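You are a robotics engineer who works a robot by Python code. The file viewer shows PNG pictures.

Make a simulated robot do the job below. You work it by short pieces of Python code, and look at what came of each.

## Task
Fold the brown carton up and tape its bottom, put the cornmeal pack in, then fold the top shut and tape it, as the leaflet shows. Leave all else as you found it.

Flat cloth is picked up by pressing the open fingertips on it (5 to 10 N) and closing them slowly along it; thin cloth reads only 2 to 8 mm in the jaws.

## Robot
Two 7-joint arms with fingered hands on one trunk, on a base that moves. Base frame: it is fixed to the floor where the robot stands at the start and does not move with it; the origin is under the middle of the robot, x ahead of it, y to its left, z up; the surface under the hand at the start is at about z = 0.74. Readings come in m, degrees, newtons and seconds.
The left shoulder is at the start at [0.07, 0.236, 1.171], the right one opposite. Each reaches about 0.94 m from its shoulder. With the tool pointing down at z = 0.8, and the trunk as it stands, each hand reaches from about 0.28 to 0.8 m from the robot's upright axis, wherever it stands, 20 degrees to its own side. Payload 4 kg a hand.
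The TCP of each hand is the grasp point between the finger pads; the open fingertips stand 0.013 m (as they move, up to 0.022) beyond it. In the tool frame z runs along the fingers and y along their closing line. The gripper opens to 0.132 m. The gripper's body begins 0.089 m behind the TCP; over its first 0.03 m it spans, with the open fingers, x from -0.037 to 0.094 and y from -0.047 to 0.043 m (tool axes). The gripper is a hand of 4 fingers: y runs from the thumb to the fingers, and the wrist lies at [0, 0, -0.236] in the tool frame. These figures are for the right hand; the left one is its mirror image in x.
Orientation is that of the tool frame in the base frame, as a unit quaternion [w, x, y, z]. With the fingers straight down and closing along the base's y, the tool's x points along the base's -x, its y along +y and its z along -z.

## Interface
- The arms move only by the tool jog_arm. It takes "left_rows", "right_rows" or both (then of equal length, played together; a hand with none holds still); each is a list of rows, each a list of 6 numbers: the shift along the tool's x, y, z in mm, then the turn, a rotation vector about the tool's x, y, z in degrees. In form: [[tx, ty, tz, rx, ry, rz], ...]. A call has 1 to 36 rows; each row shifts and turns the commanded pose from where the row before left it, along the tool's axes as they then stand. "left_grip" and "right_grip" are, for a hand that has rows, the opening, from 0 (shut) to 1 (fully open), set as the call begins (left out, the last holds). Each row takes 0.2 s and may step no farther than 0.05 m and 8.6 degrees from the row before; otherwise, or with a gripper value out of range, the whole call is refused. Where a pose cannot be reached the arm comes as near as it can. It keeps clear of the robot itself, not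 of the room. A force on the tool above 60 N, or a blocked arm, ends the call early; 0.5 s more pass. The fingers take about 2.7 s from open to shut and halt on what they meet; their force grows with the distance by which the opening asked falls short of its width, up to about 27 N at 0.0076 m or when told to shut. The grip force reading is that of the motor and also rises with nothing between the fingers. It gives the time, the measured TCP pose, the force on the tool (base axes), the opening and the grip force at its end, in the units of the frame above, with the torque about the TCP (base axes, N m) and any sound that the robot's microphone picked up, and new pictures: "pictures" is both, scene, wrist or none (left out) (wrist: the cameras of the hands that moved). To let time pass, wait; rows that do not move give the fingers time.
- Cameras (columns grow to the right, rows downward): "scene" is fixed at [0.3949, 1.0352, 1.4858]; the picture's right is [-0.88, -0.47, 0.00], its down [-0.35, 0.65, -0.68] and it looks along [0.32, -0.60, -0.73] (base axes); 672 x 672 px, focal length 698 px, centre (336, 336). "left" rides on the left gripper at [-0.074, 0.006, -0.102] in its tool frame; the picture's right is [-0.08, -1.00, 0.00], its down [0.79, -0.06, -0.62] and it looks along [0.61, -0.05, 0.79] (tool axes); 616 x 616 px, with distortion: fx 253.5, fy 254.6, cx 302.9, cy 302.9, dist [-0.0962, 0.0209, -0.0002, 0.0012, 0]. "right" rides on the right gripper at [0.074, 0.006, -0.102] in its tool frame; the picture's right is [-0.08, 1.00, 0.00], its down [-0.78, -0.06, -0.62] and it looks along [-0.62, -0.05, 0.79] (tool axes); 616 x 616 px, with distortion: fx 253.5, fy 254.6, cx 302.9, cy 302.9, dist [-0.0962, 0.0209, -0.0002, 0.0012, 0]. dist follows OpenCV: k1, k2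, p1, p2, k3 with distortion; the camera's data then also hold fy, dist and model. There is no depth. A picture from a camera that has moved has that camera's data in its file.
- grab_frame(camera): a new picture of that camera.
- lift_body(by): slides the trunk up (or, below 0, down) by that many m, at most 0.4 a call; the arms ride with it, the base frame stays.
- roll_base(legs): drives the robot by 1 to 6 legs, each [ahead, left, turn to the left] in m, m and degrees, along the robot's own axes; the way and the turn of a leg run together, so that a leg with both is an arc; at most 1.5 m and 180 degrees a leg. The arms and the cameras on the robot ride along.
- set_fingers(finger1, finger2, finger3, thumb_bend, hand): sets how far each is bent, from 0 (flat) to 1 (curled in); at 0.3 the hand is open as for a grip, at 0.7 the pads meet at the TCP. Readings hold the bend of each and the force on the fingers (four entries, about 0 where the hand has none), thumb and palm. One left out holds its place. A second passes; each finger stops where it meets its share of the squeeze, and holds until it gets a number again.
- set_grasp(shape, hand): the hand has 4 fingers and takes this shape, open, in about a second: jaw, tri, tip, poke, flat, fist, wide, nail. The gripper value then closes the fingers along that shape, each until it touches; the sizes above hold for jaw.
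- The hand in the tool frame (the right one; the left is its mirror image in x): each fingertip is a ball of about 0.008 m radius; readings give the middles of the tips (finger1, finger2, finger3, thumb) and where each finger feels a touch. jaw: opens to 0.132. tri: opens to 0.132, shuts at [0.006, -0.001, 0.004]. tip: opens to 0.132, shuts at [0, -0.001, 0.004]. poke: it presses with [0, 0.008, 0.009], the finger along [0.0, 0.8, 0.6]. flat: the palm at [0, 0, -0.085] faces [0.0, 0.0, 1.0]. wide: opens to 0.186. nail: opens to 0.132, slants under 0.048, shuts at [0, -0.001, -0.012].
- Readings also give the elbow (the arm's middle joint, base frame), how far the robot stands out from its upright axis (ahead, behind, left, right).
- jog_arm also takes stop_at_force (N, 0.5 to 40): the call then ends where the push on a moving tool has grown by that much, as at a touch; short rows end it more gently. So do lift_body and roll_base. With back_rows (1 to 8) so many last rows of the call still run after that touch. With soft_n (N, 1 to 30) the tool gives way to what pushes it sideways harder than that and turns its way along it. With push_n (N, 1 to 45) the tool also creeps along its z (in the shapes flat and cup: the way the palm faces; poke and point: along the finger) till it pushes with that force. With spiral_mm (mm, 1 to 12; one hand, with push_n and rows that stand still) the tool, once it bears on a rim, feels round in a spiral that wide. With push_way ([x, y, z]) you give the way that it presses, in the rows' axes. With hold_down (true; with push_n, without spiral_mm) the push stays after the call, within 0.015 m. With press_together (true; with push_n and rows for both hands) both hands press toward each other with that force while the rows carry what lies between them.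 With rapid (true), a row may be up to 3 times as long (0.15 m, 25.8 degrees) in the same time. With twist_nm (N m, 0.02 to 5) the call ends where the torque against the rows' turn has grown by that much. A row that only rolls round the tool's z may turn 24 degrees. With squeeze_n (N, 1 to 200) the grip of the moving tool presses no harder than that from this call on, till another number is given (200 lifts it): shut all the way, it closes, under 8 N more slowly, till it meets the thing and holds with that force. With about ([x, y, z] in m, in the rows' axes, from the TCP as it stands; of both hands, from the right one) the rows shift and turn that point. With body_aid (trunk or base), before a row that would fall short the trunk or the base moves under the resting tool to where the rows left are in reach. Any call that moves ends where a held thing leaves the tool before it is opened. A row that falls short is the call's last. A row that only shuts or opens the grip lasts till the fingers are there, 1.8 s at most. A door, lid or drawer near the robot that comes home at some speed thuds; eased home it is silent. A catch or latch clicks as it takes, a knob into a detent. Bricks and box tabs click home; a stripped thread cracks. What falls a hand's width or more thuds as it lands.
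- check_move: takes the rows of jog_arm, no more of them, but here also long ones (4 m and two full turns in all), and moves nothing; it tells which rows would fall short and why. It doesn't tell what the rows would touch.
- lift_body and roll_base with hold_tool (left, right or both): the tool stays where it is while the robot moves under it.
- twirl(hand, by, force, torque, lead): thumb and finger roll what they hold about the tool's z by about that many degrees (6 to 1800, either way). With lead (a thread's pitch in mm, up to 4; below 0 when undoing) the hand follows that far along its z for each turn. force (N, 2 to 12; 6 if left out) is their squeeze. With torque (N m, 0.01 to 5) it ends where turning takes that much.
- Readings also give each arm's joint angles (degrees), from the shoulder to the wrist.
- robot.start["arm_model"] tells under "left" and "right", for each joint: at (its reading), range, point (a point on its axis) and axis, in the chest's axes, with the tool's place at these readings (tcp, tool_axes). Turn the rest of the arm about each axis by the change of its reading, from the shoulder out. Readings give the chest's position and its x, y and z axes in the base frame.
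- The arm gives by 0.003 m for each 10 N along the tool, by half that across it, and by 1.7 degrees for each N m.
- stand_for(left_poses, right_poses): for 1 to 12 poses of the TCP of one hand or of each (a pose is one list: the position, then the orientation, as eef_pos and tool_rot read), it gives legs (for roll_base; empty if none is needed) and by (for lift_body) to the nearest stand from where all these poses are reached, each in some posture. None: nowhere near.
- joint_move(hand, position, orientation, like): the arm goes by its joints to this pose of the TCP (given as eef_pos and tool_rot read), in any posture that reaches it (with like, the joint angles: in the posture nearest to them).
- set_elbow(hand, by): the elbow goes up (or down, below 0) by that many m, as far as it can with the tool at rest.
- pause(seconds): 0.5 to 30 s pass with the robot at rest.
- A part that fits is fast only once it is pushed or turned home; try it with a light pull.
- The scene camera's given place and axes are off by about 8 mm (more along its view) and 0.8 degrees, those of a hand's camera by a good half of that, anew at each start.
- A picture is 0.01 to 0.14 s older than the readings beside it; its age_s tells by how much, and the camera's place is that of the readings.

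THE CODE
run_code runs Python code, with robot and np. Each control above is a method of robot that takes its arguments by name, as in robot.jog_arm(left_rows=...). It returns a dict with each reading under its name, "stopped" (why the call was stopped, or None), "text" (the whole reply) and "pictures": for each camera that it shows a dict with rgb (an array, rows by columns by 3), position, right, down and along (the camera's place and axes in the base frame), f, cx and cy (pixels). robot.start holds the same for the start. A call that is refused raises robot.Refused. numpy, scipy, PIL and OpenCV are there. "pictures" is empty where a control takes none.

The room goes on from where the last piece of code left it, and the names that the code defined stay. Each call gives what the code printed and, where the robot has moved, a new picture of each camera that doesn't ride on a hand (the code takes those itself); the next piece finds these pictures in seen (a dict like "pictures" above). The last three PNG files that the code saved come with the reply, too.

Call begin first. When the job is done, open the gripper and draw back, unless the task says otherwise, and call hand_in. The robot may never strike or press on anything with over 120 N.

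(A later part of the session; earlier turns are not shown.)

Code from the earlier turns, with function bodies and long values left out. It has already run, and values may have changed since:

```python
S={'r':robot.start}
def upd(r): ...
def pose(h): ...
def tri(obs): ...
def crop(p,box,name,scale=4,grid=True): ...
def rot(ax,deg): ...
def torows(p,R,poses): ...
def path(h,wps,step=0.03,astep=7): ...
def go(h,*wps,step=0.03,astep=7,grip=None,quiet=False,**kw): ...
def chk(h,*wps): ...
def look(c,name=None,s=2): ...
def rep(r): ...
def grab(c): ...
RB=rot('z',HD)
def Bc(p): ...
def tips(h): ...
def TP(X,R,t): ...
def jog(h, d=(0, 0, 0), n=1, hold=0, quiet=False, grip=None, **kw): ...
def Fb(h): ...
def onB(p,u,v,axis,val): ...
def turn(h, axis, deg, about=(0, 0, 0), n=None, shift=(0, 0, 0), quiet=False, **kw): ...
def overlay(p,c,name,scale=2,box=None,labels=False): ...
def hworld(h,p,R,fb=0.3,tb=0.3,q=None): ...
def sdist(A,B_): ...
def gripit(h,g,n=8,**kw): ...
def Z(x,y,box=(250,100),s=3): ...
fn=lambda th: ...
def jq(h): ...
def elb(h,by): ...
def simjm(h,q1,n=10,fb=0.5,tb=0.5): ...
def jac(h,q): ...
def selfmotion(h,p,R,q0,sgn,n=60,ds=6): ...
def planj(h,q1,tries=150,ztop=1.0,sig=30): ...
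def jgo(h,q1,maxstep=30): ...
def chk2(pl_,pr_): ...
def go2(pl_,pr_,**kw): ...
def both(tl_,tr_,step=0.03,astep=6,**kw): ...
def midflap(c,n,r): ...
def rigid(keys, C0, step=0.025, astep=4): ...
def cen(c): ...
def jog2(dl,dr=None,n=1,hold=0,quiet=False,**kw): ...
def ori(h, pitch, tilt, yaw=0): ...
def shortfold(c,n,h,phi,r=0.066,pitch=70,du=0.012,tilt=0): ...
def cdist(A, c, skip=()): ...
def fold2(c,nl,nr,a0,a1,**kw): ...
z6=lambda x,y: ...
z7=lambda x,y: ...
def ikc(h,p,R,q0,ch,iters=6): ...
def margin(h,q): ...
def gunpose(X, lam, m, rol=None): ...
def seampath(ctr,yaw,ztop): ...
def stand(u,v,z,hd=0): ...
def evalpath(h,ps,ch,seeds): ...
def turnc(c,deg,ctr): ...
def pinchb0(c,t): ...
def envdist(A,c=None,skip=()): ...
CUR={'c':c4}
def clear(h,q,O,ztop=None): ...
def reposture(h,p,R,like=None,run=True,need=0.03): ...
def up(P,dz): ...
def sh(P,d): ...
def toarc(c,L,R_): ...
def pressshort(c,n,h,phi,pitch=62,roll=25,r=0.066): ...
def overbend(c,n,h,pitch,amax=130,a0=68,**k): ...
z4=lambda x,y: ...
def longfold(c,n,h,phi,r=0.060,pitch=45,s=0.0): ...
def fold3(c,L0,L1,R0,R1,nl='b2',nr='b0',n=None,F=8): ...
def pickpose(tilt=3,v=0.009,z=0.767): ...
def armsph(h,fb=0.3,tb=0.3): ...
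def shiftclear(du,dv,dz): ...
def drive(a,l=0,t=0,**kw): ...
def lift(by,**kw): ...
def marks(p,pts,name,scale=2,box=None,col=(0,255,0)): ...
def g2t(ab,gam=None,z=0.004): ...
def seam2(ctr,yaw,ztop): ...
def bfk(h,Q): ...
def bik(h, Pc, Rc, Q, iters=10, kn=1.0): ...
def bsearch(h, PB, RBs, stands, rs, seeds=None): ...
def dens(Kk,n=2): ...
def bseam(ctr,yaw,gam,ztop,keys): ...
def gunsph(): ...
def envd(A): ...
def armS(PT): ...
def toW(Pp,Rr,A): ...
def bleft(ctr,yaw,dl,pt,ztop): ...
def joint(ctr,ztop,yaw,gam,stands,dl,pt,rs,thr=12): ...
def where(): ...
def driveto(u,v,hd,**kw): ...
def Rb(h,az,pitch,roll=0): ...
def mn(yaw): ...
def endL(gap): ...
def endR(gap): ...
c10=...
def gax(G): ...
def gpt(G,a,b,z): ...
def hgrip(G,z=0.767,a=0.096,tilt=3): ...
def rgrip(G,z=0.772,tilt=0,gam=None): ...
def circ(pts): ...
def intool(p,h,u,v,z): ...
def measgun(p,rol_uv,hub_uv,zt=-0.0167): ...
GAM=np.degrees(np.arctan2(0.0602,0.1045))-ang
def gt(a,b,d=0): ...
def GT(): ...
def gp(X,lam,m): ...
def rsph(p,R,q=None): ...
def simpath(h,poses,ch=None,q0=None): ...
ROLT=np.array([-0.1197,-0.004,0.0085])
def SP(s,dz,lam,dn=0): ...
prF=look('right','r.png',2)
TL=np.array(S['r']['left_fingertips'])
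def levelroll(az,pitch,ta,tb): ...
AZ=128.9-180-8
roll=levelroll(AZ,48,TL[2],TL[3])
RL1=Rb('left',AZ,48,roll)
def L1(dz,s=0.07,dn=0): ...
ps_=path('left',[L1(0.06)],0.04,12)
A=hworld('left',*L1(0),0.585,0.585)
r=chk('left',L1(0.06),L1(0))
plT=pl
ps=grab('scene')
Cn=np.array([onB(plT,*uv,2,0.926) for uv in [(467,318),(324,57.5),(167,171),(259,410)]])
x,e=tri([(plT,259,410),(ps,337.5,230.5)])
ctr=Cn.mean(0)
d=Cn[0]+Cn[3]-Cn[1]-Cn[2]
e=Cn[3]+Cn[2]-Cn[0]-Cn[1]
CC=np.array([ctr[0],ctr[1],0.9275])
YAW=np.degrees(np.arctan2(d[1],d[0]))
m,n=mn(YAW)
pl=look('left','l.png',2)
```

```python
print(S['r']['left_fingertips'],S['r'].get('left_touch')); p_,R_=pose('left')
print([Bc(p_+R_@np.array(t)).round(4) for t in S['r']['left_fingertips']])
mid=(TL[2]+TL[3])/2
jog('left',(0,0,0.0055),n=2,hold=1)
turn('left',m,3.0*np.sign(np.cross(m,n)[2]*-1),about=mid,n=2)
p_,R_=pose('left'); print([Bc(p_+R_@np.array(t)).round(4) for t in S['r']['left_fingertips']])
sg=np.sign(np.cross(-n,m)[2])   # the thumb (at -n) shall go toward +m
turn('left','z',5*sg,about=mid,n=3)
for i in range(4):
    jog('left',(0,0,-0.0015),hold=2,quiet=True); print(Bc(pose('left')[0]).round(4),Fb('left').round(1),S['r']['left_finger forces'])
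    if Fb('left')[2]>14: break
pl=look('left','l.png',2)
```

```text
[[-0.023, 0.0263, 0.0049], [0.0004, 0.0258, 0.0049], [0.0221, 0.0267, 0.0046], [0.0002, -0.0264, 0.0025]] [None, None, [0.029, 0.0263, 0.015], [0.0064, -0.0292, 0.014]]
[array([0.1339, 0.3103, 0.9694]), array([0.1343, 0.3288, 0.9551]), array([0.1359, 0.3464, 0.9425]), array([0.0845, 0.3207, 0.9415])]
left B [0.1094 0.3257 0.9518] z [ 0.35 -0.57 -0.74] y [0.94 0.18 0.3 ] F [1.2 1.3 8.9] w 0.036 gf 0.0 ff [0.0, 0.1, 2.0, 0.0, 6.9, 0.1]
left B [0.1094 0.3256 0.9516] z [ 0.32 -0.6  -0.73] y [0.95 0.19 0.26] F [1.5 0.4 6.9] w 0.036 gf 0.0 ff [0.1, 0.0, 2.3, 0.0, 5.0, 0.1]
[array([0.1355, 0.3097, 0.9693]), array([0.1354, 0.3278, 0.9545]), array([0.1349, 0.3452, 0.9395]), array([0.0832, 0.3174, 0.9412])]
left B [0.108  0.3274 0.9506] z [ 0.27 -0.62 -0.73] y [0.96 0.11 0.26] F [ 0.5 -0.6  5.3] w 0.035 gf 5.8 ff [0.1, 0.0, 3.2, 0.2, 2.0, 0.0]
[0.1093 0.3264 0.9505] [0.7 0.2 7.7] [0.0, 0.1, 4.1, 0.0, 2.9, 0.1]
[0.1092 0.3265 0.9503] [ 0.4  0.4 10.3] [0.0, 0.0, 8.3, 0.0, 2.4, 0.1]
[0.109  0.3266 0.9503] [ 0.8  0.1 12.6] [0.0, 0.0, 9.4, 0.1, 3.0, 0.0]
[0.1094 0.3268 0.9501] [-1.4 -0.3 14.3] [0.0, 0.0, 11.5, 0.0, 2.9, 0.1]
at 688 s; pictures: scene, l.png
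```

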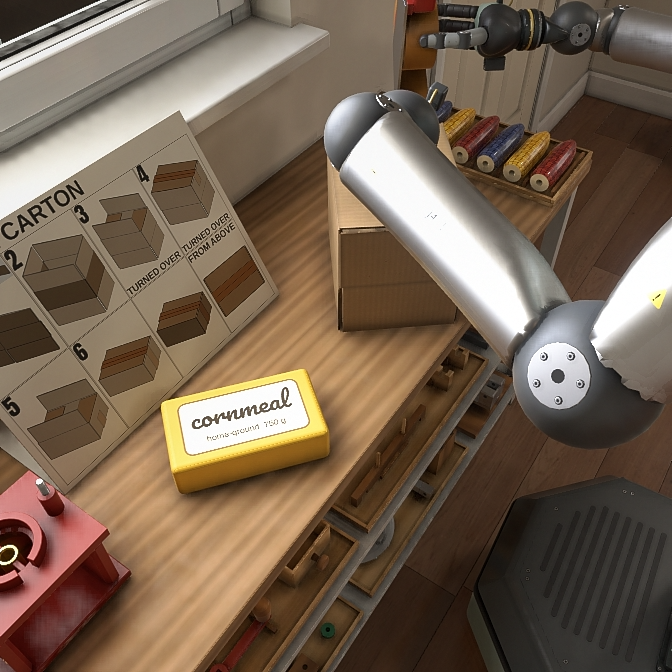

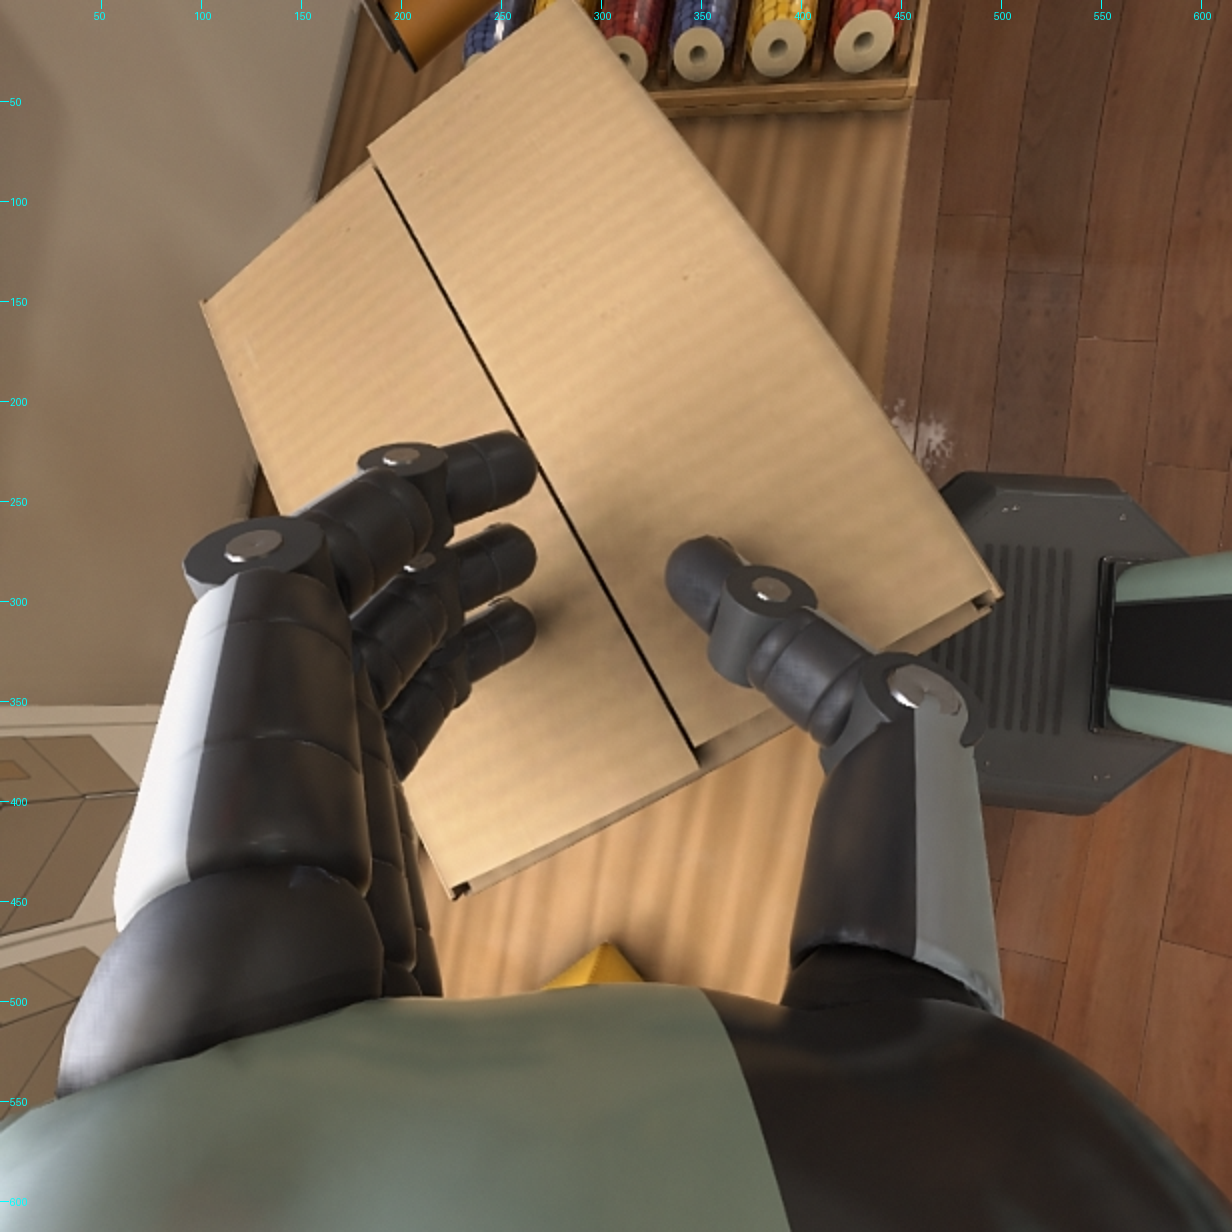

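```python
turn('left',m,-1.6*np.sign(np.cross(m,n)[2]*-1),about=mid,n=2)
jog('left',(0,0,-0.001),hold=2)
a=onB(pl,186,81,2,0.931); b=onB(pl,349,378,2,0.931); print(a,b,np.linalg.norm(b-a),np.degrees(np.arctan2(*(b-a)[1::-1])))
print([onB(pl,*uv,2,0.929).round(4) for uv in [(99,151),(227,451),(502,299)]])
YAW=np.degrees(np.arctan2(*(b-a)[1::-1])); m,n=mn(YAW); CC=(a+b)/2; CC[2]=0.931; print(CC,YAW)
c11=dict(c10); c11.update(L=0.247,W=0.178,H=0.099,b0=90,b2=90,th=90,R=np.c_[-m,n,[0,0,1]],o=CC+m*0.1235-n*0.089-[0,0,0.101]); CUR['c']=c11
Lh=hworld('left',*pose('left'),0.6,0.6,jq('left'))
for k in [(-0.145,-0.05,-15),(-0.135,-0.05,-15),(-0.135,0,-15),(-0.12,0.012,0),(-0.08,0.012,5),(-0.06,0.012,10)]:
    A=rsph(*SP(*k)); print(k,envdist(A),sdist(A,Lh))
go('right',SP(-0.175,-0.05,-10),step=0.02,astep=5)
go('right',SP(-0.147,-0.05,-15),step=0.01,astep=3,stop_at_force=4); print(jq('right'))
pr=look('right','r.png',2)
```

```text
left B [0.1076 0.3255 0.9487] z [ 0.29 -0.61 -0.74] y [0.95 0.1  0.29] F [-0.4  0.4 14.6] w 0.0349 gf 0.5 ff [0.1, 0.0, 6.5, 0.0, 8.5, 0.1]
left B [0.1077 0.3256 0.9487] z [ 0.29 -0.61 -0.74] y [0.95 0.1  0.29] F [-0.9  0.1 14.4] w 0.0349 gf 0.2 ff [0.0, 0.0, 7.5, 0.0, 7.4, 0.0]
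[0.2237 0.1911 0.931 ] [0.0805 0.3699 0.931 ] 0.22896782044428873 128.6877298930622
[array([0.2975, 0.2413, 0.929 ]), array([0.145 , 0.4317, 0.929 ]), array([0.0111, 0.3162, 0.929 ])]
[0.1521 0.2805 0.931 ] 128.6877298930622
(-0.145, -0.05, -15) (0.067, 'sill', 51) (0.178, 57, 0)
(-0.135, -0.05, -15) (0.074, 'sill', 51) (0.168, 57, 0)
(-0.135, 0, -15) (0.079, 'sill', 52) (0.154, 57, 0)
(-0.12, 0.012, 0) (0.107, 'sill', 52) (0.136, 57, 0)
(-0.08, 0.012, 5) (0.138, 'sill', 52) (0.095, 57, 0)
(-0.06, 0.012, 10) (0.157, 'sill', 52) (0.074, 57, 0)
right B [0.3033 0.0791 0.9715] z [ 0.78  0.63 -0.  ] y [ 0.49 -0.6  -0.63] F [ 0.9 -0.9 -4.6] w 0.0925 gf 27.2 ff [10.7, 9.9, 12.4, 0.0, 28.8, 0.0]
right B [0.2917 0.0926 0.9645] z [ 0.78  0.62 -0.01] y [ 0.45 -0.57 -0.69] F [-0.3 -0.2 -4.5] w 0.0924 gf 26.9 ff [10.9, 10.1, 12.7, 0.0, 28.6, 0.0]
[ 19.3   2.6  38.9  52.5 -69.9  -2.8 110.7]
at 692 s; pictures: scene, r.png
```

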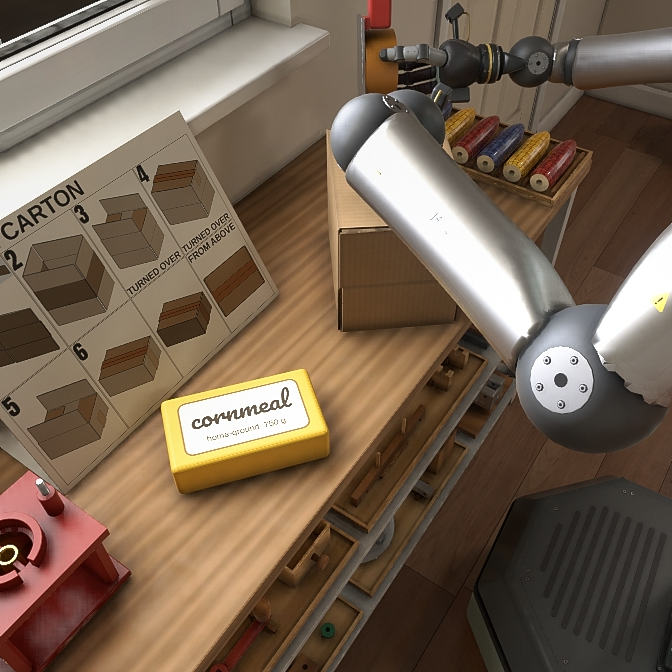

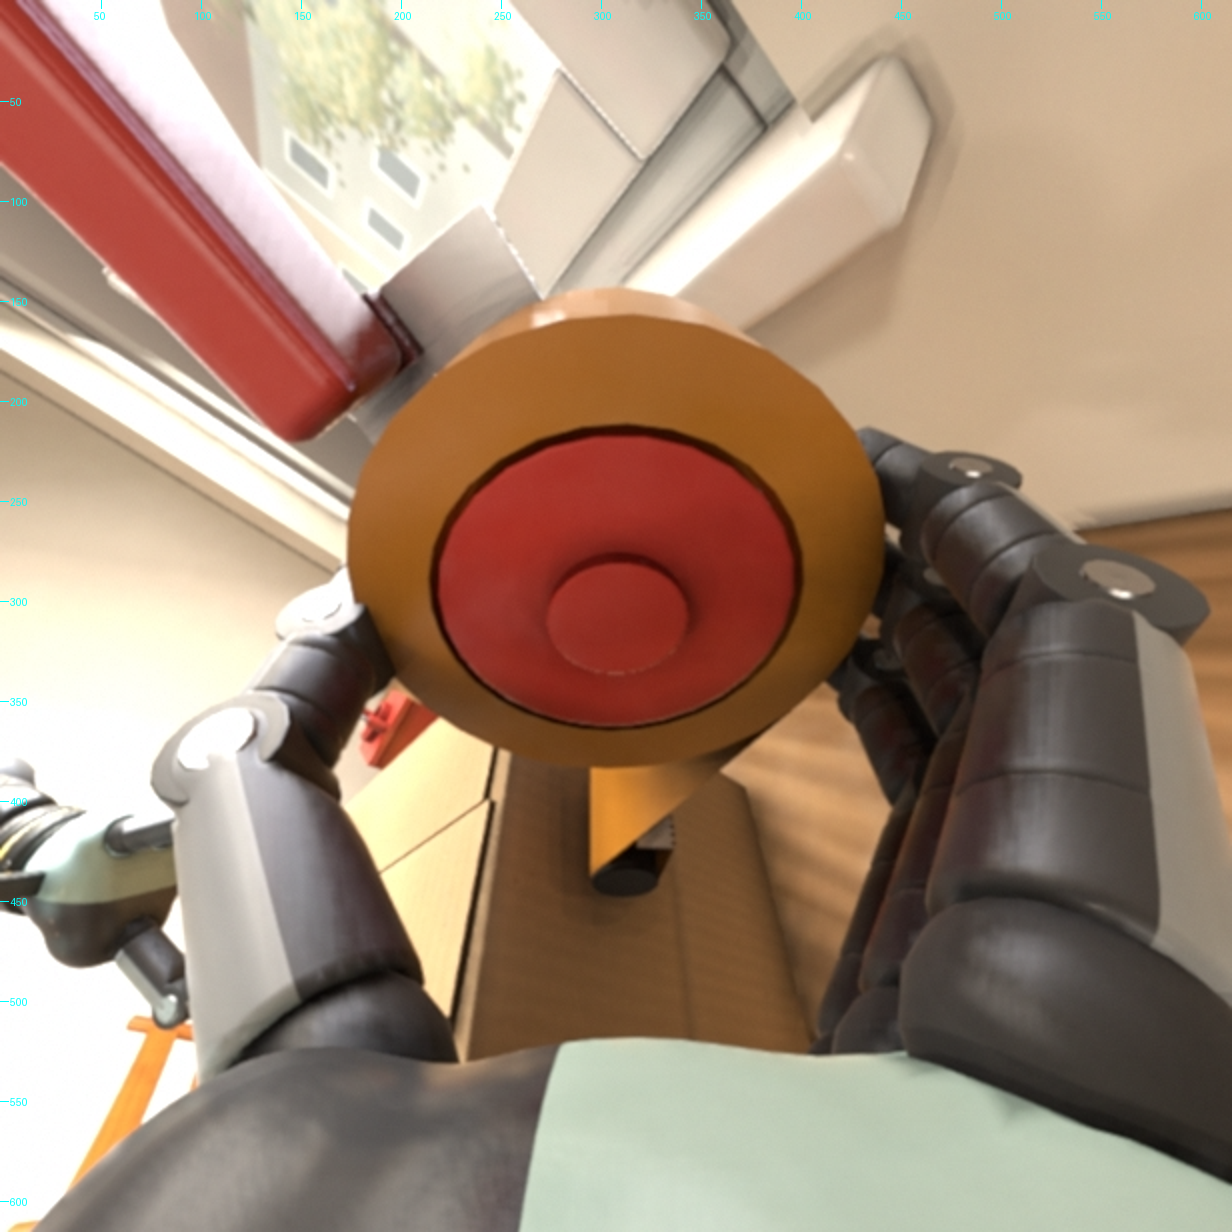

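```python
prG=pr; pl=grab('left')
def sn(X): d=np.array(X)-CC; return np.array([d@m,d@n,d[2]]).round(4)
pts=[CC-m*0.118,CC-m*0.1235+n*0.025,CC-m*0.1235-n*0.025]
p_,R_=pose('right'); rl=[Bc(p_+R_@(ROLT+[0,0,dz])) for dz in (-0.025,0.025)]
marks(prG,pts+rl,'a.png',8,(210,360,350,470))
marks(pl,pts+rl+[Bc(p_+R_@gt(-0.05,-0.05,dz)) for dz in (-0.025,0.025)],'b.png',6,(90,0,290,130))
```

```text
at 692 s; pictures: a.png, b.png
```

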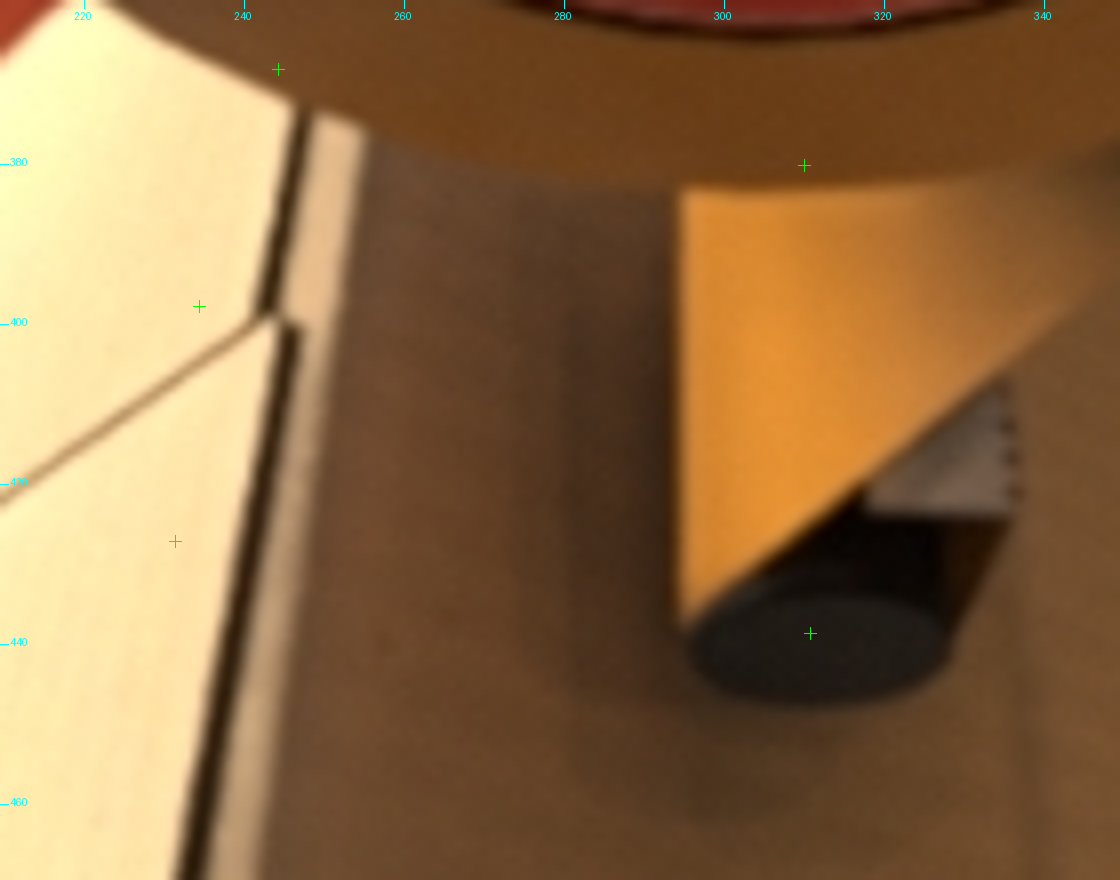

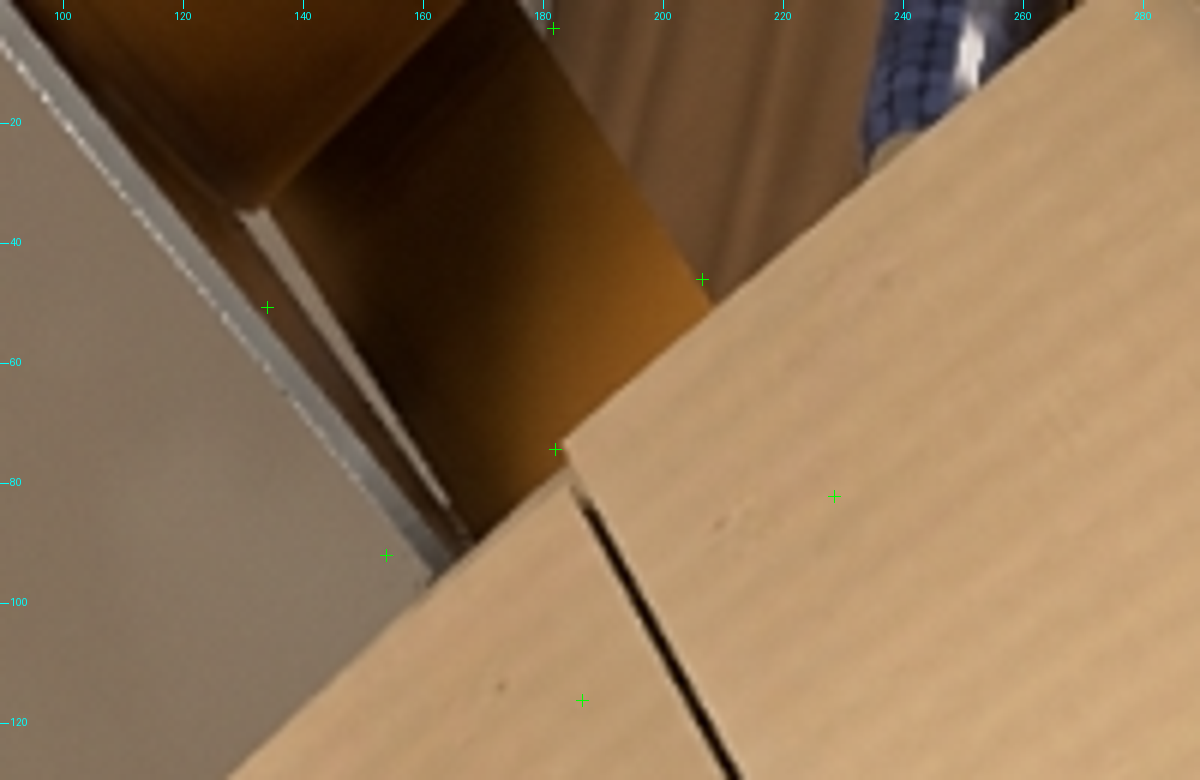

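```python
x,e=tri([(pl,183,73),(prG,245,400)]); print(sn(Bc(x)),e)
def rol(): p_,R_=pose('right'); return Bc(p_+R_@ROLT)
def Fg(): f=Fb('right')+[0,0,4.3]; return np.array([f@m,f@n,f[2]]).round(1)
def Fl(): f=Fb('left'); return np.array([f@m,f@n,f[2]]).round(1)
def rr(): r=S['r']; print('roller',sn(rol()),'Fg',Fg(),'Fl',Fl(),'T',np.round(RB.T@r['right_torque']@np.c_[m,n,[0,0,1]],2),r['right_finger forces'],r.get('sound',''))
for i in range(10):
    f=-Fg()[0]
    if i and f>4.5: break
    jog('right',m*(0.003 if f<1.2 else 0.0015),hold=2,quiet=True); rr()
print(S['r']['text'][-300:])
pr=grab('right'); crop(pr,(210,340,400,500),'r.png',6)
```

```text
[-0.1249 -0.0012 -0.0051] [0.0012, 0.0012]
roller [-0.1456 -0.0009 -0.0516] Fg [0.8 0.6 1.4] Fl [ 0.5 -0.3 14.6] T [ 0.01 -0.    0.02] [10.8, 10.2, 12.6, 0.0, 28.8, 0.0] 
roller [-0.1417 -0.0005 -0.051 ] Fg [-0.2  0.3  0.5] Fl [ 1.   0.4 14.9] T [ 0.02 -0.02 -0.01] [10.9, 10.0, 12.6, 0.0, 28.6, 0.0] 
roller [-0.1387 -0.0008 -0.051 ] Fg [-0.1  0.1  0.4] Fl [ 0.7 -0.  15. ] T [ 0.02 -0.02  0.02] [10.7, 10.1, 12.6, 0.1, 28.8, 0.0] 
roller [-0.1381  0.0001 -0.0517] Fg [-3.2 -0.4  0.8] Fl [ 0.9 -0.3 15.8] T [ 0.06 -0.2  -0.02] [11.8, 10.4, 12.4, 0.0, 28.2, 0.0] 
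>> heard: rip
roller [-0.1377  0.0001 -0.0517] Fg [-4.   0.9  1.7] Fl [ 0.8  0.1 15.1] T [ 0.05 -0.32  0.02] [12.3, 10.8, 12.3, 0.0, 27.8, 0.0] 
roller [-0.1365 -0.0003 -0.0512] Fg [-4.7  0.6  1.3] Fl [ 2.8 -0.6 15.4] T [ 0.02 -0.43  0.  ] [12.6, 11.0, 12.3, 0.1, 27.4, 0.0] 
turn about the tool's z of: [70.0, -360.0]
trunk travel left (down, up): [-0.886, 0.054]
robot x, y, heading: [0.1444, 0.3186, -2.6]
stands out: [0.724, 0.288, 0.456, 0.46]
chest position: [0.1504, 0.3189, 1.4073]
chest axes: [[0.999, -0.045, -0.0024], [0.045, 0.999, 0.0007], [0.0023, -0.0008, 1.0]]
at 697 s; pictures: scene, r.png
```

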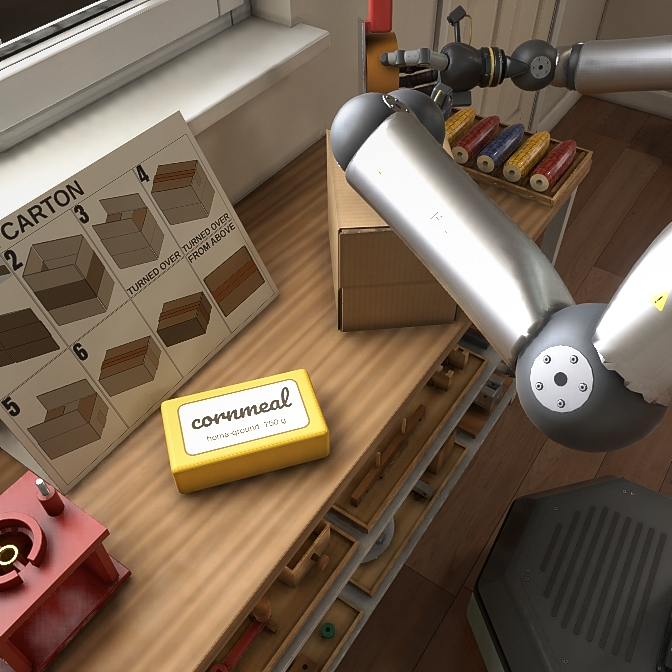

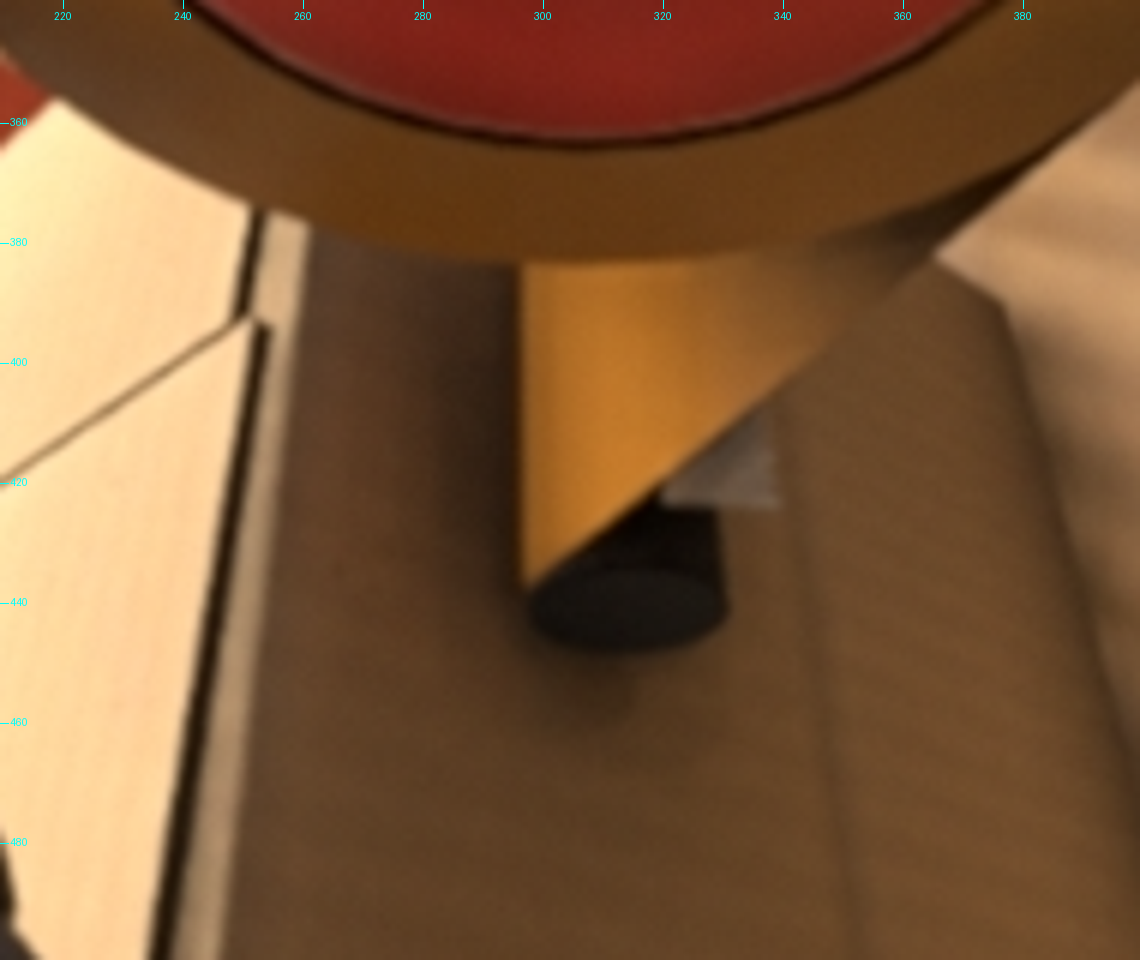

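```python
for i in range(4):
    f=-Fg()[0]
    jog('right',np.array([0,0,0.0065])+m*np.clip((5-f)*0.0005,-0.002,0.002),n=2,hold=1,quiet=True); rr()
pr=grab('right'); crop(pr,(210,340,400,520),'r.png',6)
```

```text
roller [-0.1375 -0.0026 -0.0458] Fg [-4.6  0.  -0.2] Fl [ 0.3 -0.1 14.9] T [ 0.06 -0.51 -0.04] [12.6, 10.9, 12.3, 0.0, 27.4, 0.0] 
>> heard: rip
roller [-0.1383 -0.0012 -0.0386] Fg [-6.1  0.2  0.5] Fl [ 2.3 -0.5 14.5] T [ 0.04 -0.51  0.  ] [13.4, 11.2, 12.5, 0.0, 27.7, 0.0] 
roller [-0.1368  0.0001 -0.0329] Fg [-3.6  0.1 -0.4] Fl [ 1.4 -0.3 15.3] T [ 0.05 -0.43  0.01] [13.1, 11.2, 12.5, 0.1, 28.5, 0.0] 
roller [-0.1374 -0.     -0.0273] Fg [-3.8  0.3 -0.1] Fl [ 1.7 -1.  16.3] T [ 0.04 -0.47  0.  ] [13.2, 11.2, 12.5, 0.0, 28.3, 0.0]
at 699 s; pictures: scene, r.png
```

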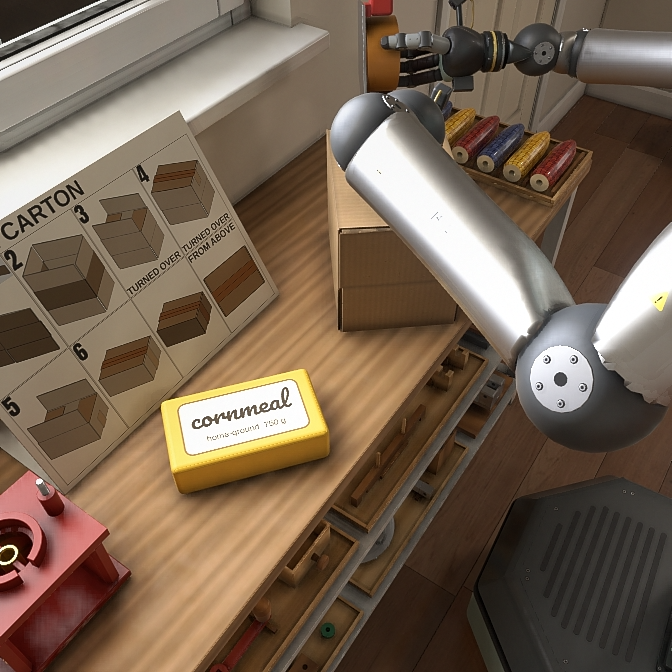

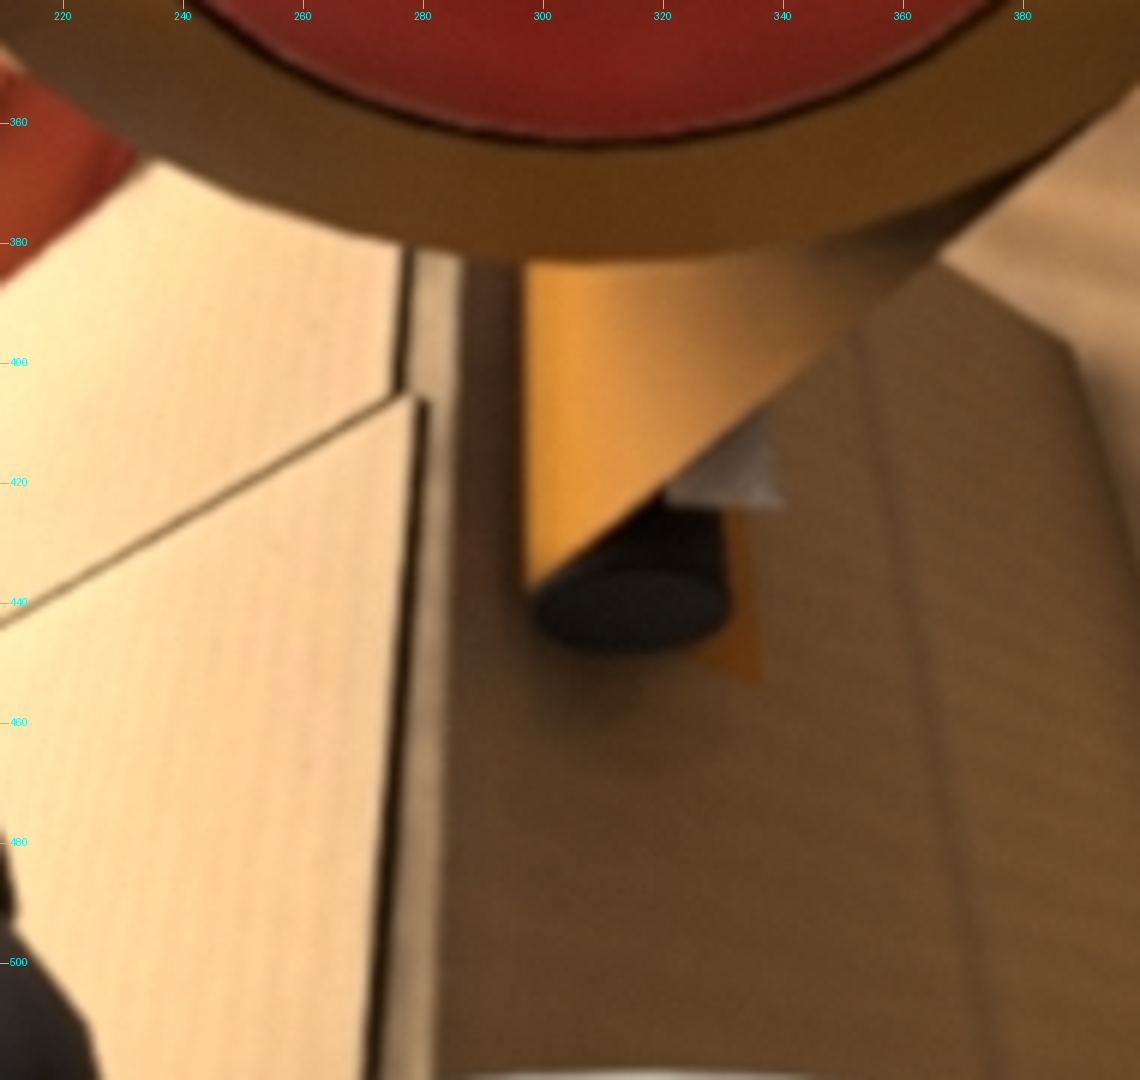

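```python
def mv(steps,hold=1,dn=0,show=True,**kw):
    # steps: relative (ds,dz,dlam) of the roller, one row each
    p,R=pose('right'); X=p+R@ROLT; Ri=R; ps=[]
    for k,(ds,dz,dl) in enumerate(steps):
        X=X+RB@(m*ds+n*dn/len(steps)+np.array([0,0,dz])); Ri=rot(RB@np.cross([0,0,1],m),dl)@Ri; ps.append((X-Ri@ROLT,Ri))
    r=upd(robot.jog_arm(right_rows=torows(p,R,ps)+[[0]*6]*hold,**kw)); rep(r)
    if show: rr()
    return r
def lam(): x=RB.T@pose('right')[1][:,0]; return np.degrees(np.arctan2(x@m,x[2]))+GAM
print(lam())
for i in range(3):
    f=-Fg()[0]; mv([(np.clip((5-f)*0.0003,-0.001,0.001),0.0033,0)]*2)
pr=grab('right'); crop(pr,(210,340,400,520),'r.png',6)
```

```text
-13.914001495313926
>> heard: rip
roller [-0.1372 -0.0015 -0.02  ] Fg [-5.3  0.2 -1. ] Fl [ 1.4 -0.7 15.5] T [ 0.05 -0.55 -0.03] [13.8, 11.4, 12.6, 0.1, 28.2, 0.0] 
roller [-0.1369 -0.0015 -0.0126] Fg [-4.9  0.   0.9] Fl [ 0.9 -0.1 15. ] T [ 0.07 -0.49 -0.03] [13.6, 11.4, 12.4, 0.1, 28.1, 0.1] 
roller [-0.1372 -0.0002 -0.0065] Fg [-5.4 -0.2  1.2] Fl [ 1.  -0.2 15.9] T [ 0.04 -0.42  0.02] [13.5, 11.2, 12.2, 0.0, 28.4, 0.0]
at 702 s; pictures: scene, r.png
```

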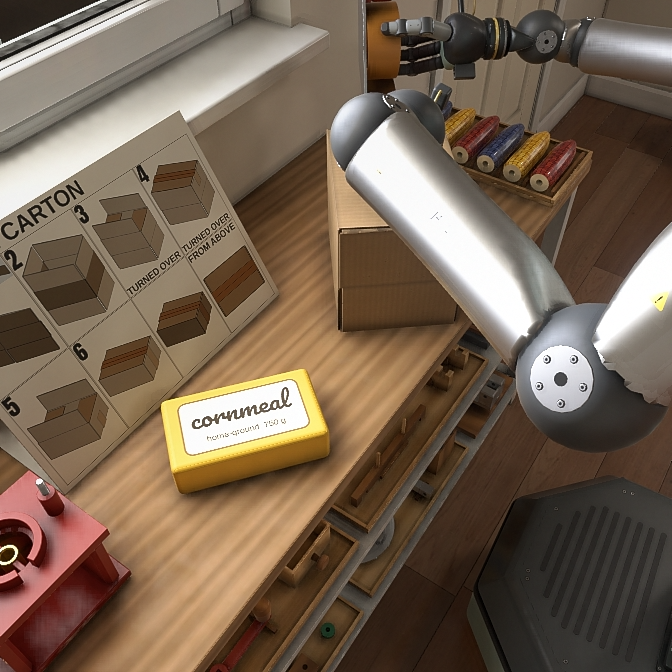

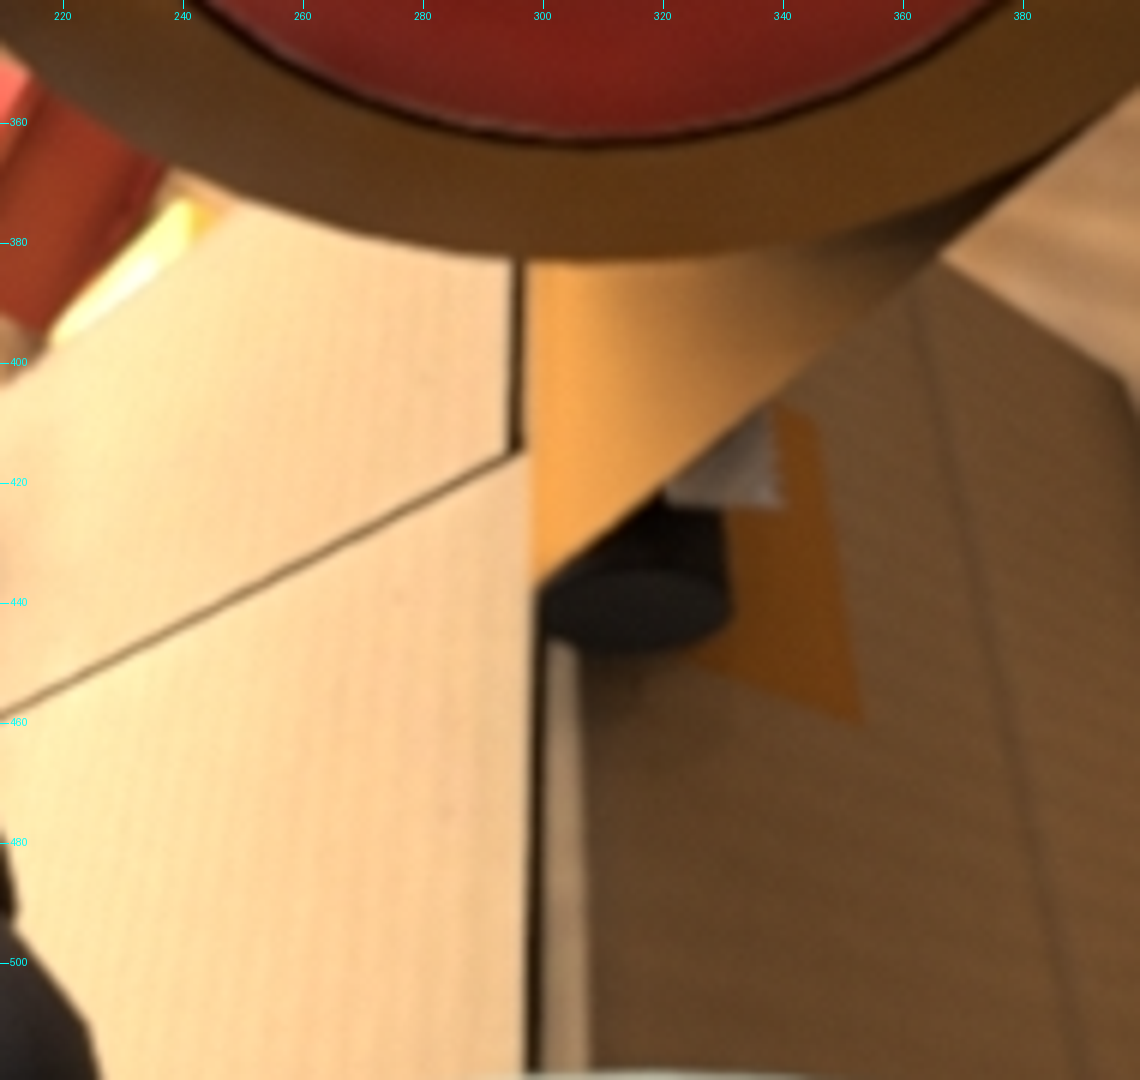

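```python
def follow(th,ds,dl,F,gain=0.0003,lim=0.0015,n=2,**kw):
    # th: surface normal angle (0: far wall, 90: top, 180: near wall); advance ds along the tangent
    a=np.radians(th); nv=np.array([-np.cos(a),np.sin(a)]); tv=np.array([np.sin(a),np.cos(a)])
    f=Fg()[[0,2]]@nv; d=tv*ds-nv*np.clip((F-f)*gain,-lim,lim)
    return mv([(d[0]/n,d[1]/n,dl/n)]*n,**kw)
for th in (8,20,33,46,59,72,84):
    follow(th,0.0036,3,5.5,gain=0.0005)
for i in range(3): follow(90,0.006,1.5,6.5)
pr=grab('right'); crop(pr,(210,340,400,520),'r.png',6); pl=grab('left'); crop(pl,(90,0,340,220),'l.png',5)
```

```text
>> heard: rip
roller [-0.1329 -0.001   0.0001] Fg [-2.9  0.5  2.6] Fl [ 1.4 -0.  15.5] T [ 0.06 -0.06 -0.02] [12.1, 10.5, 11.8, 0.1, 29.1, 0.1] 
roller [-0.1319 -0.0006  0.0032] Fg [-2.5  0.3  1.6] Fl [ 0.4 -0.3 15.2] T [ 0.08 -0.13 -0.05] [12.0, 10.3, 11.6, 0.0, 28.4, 0.0] 
roller [-0.1279 -0.0003  0.0059] Fg [-2.8 -0.3  3.8] Fl [ 0.1  0.2 14.4] T [0.04 0.11 0.  ] [11.6, 10.1, 11.1, 0.1, 29.2, 0.0] 
roller [-0.124  -0.0003  0.0077] Fg [-0.3  0.9  2.7] Fl [-0.5 -0.4 15. ] T [ 0.03  0.11 -0.04] [11.5, 10.1, 11.5, 0.0, 29.4, 0.0] 
roller [-0.1196 -0.0005  0.0079] Fg [-0.  -0.1  2. ] Fl [ 0.5 -0.2 14.3] T [0.07 0.09 0.  ] [11.4, 10.0, 11.4, 0.0, 29.6, 0.1] 
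roller [-0.1165  0.0002  0.0074] Fg [-0.4 -0.7  3.3] Fl [-0.1  0.1 14.1] T [0.08 0.16 0.05] [11.2, 10.0, 11.3, 0.0, 30.0, 0.1] 
roller [-0.113   0.0009  0.0063] Fg [-0.3 -0.2  5.4] Fl [-0.6 -0.  14.4] T [0.04 0.19 0.  ] [11.2, 9.9, 11.1, 0.1, 30.4, 0.1] 
>> heard: rip
roller [-0.1049  0.0006  0.0083] Fg [-1.4 -0.4  7.2] Fl [-0.2  0.3 13.1] T [-0.01  0.26 -0.02] [11.3, 9.9, 11.0, 0.0, 30.6, 0.0] 
roller [-0.1012 -0.      0.0076] Fg [-1.2 -0.   6.7] Fl [ 0.6  0.4 14.4] T [ 0.03  0.22 -0.04] [11.3, 9.8, 11.1, 0.0, 30.5, 0.0] 
roller [-0.0942 -0.001   0.007 ] Fg [-0.9  0.3  6.3] Fl [-0.7  0.3 13.4] T [-0.02  0.16 -0.03] [11.4, 10.1, 11.0, 0.0, 30.5, 0.1]
at 710 s; pictures: scene, r.png, l.png
```

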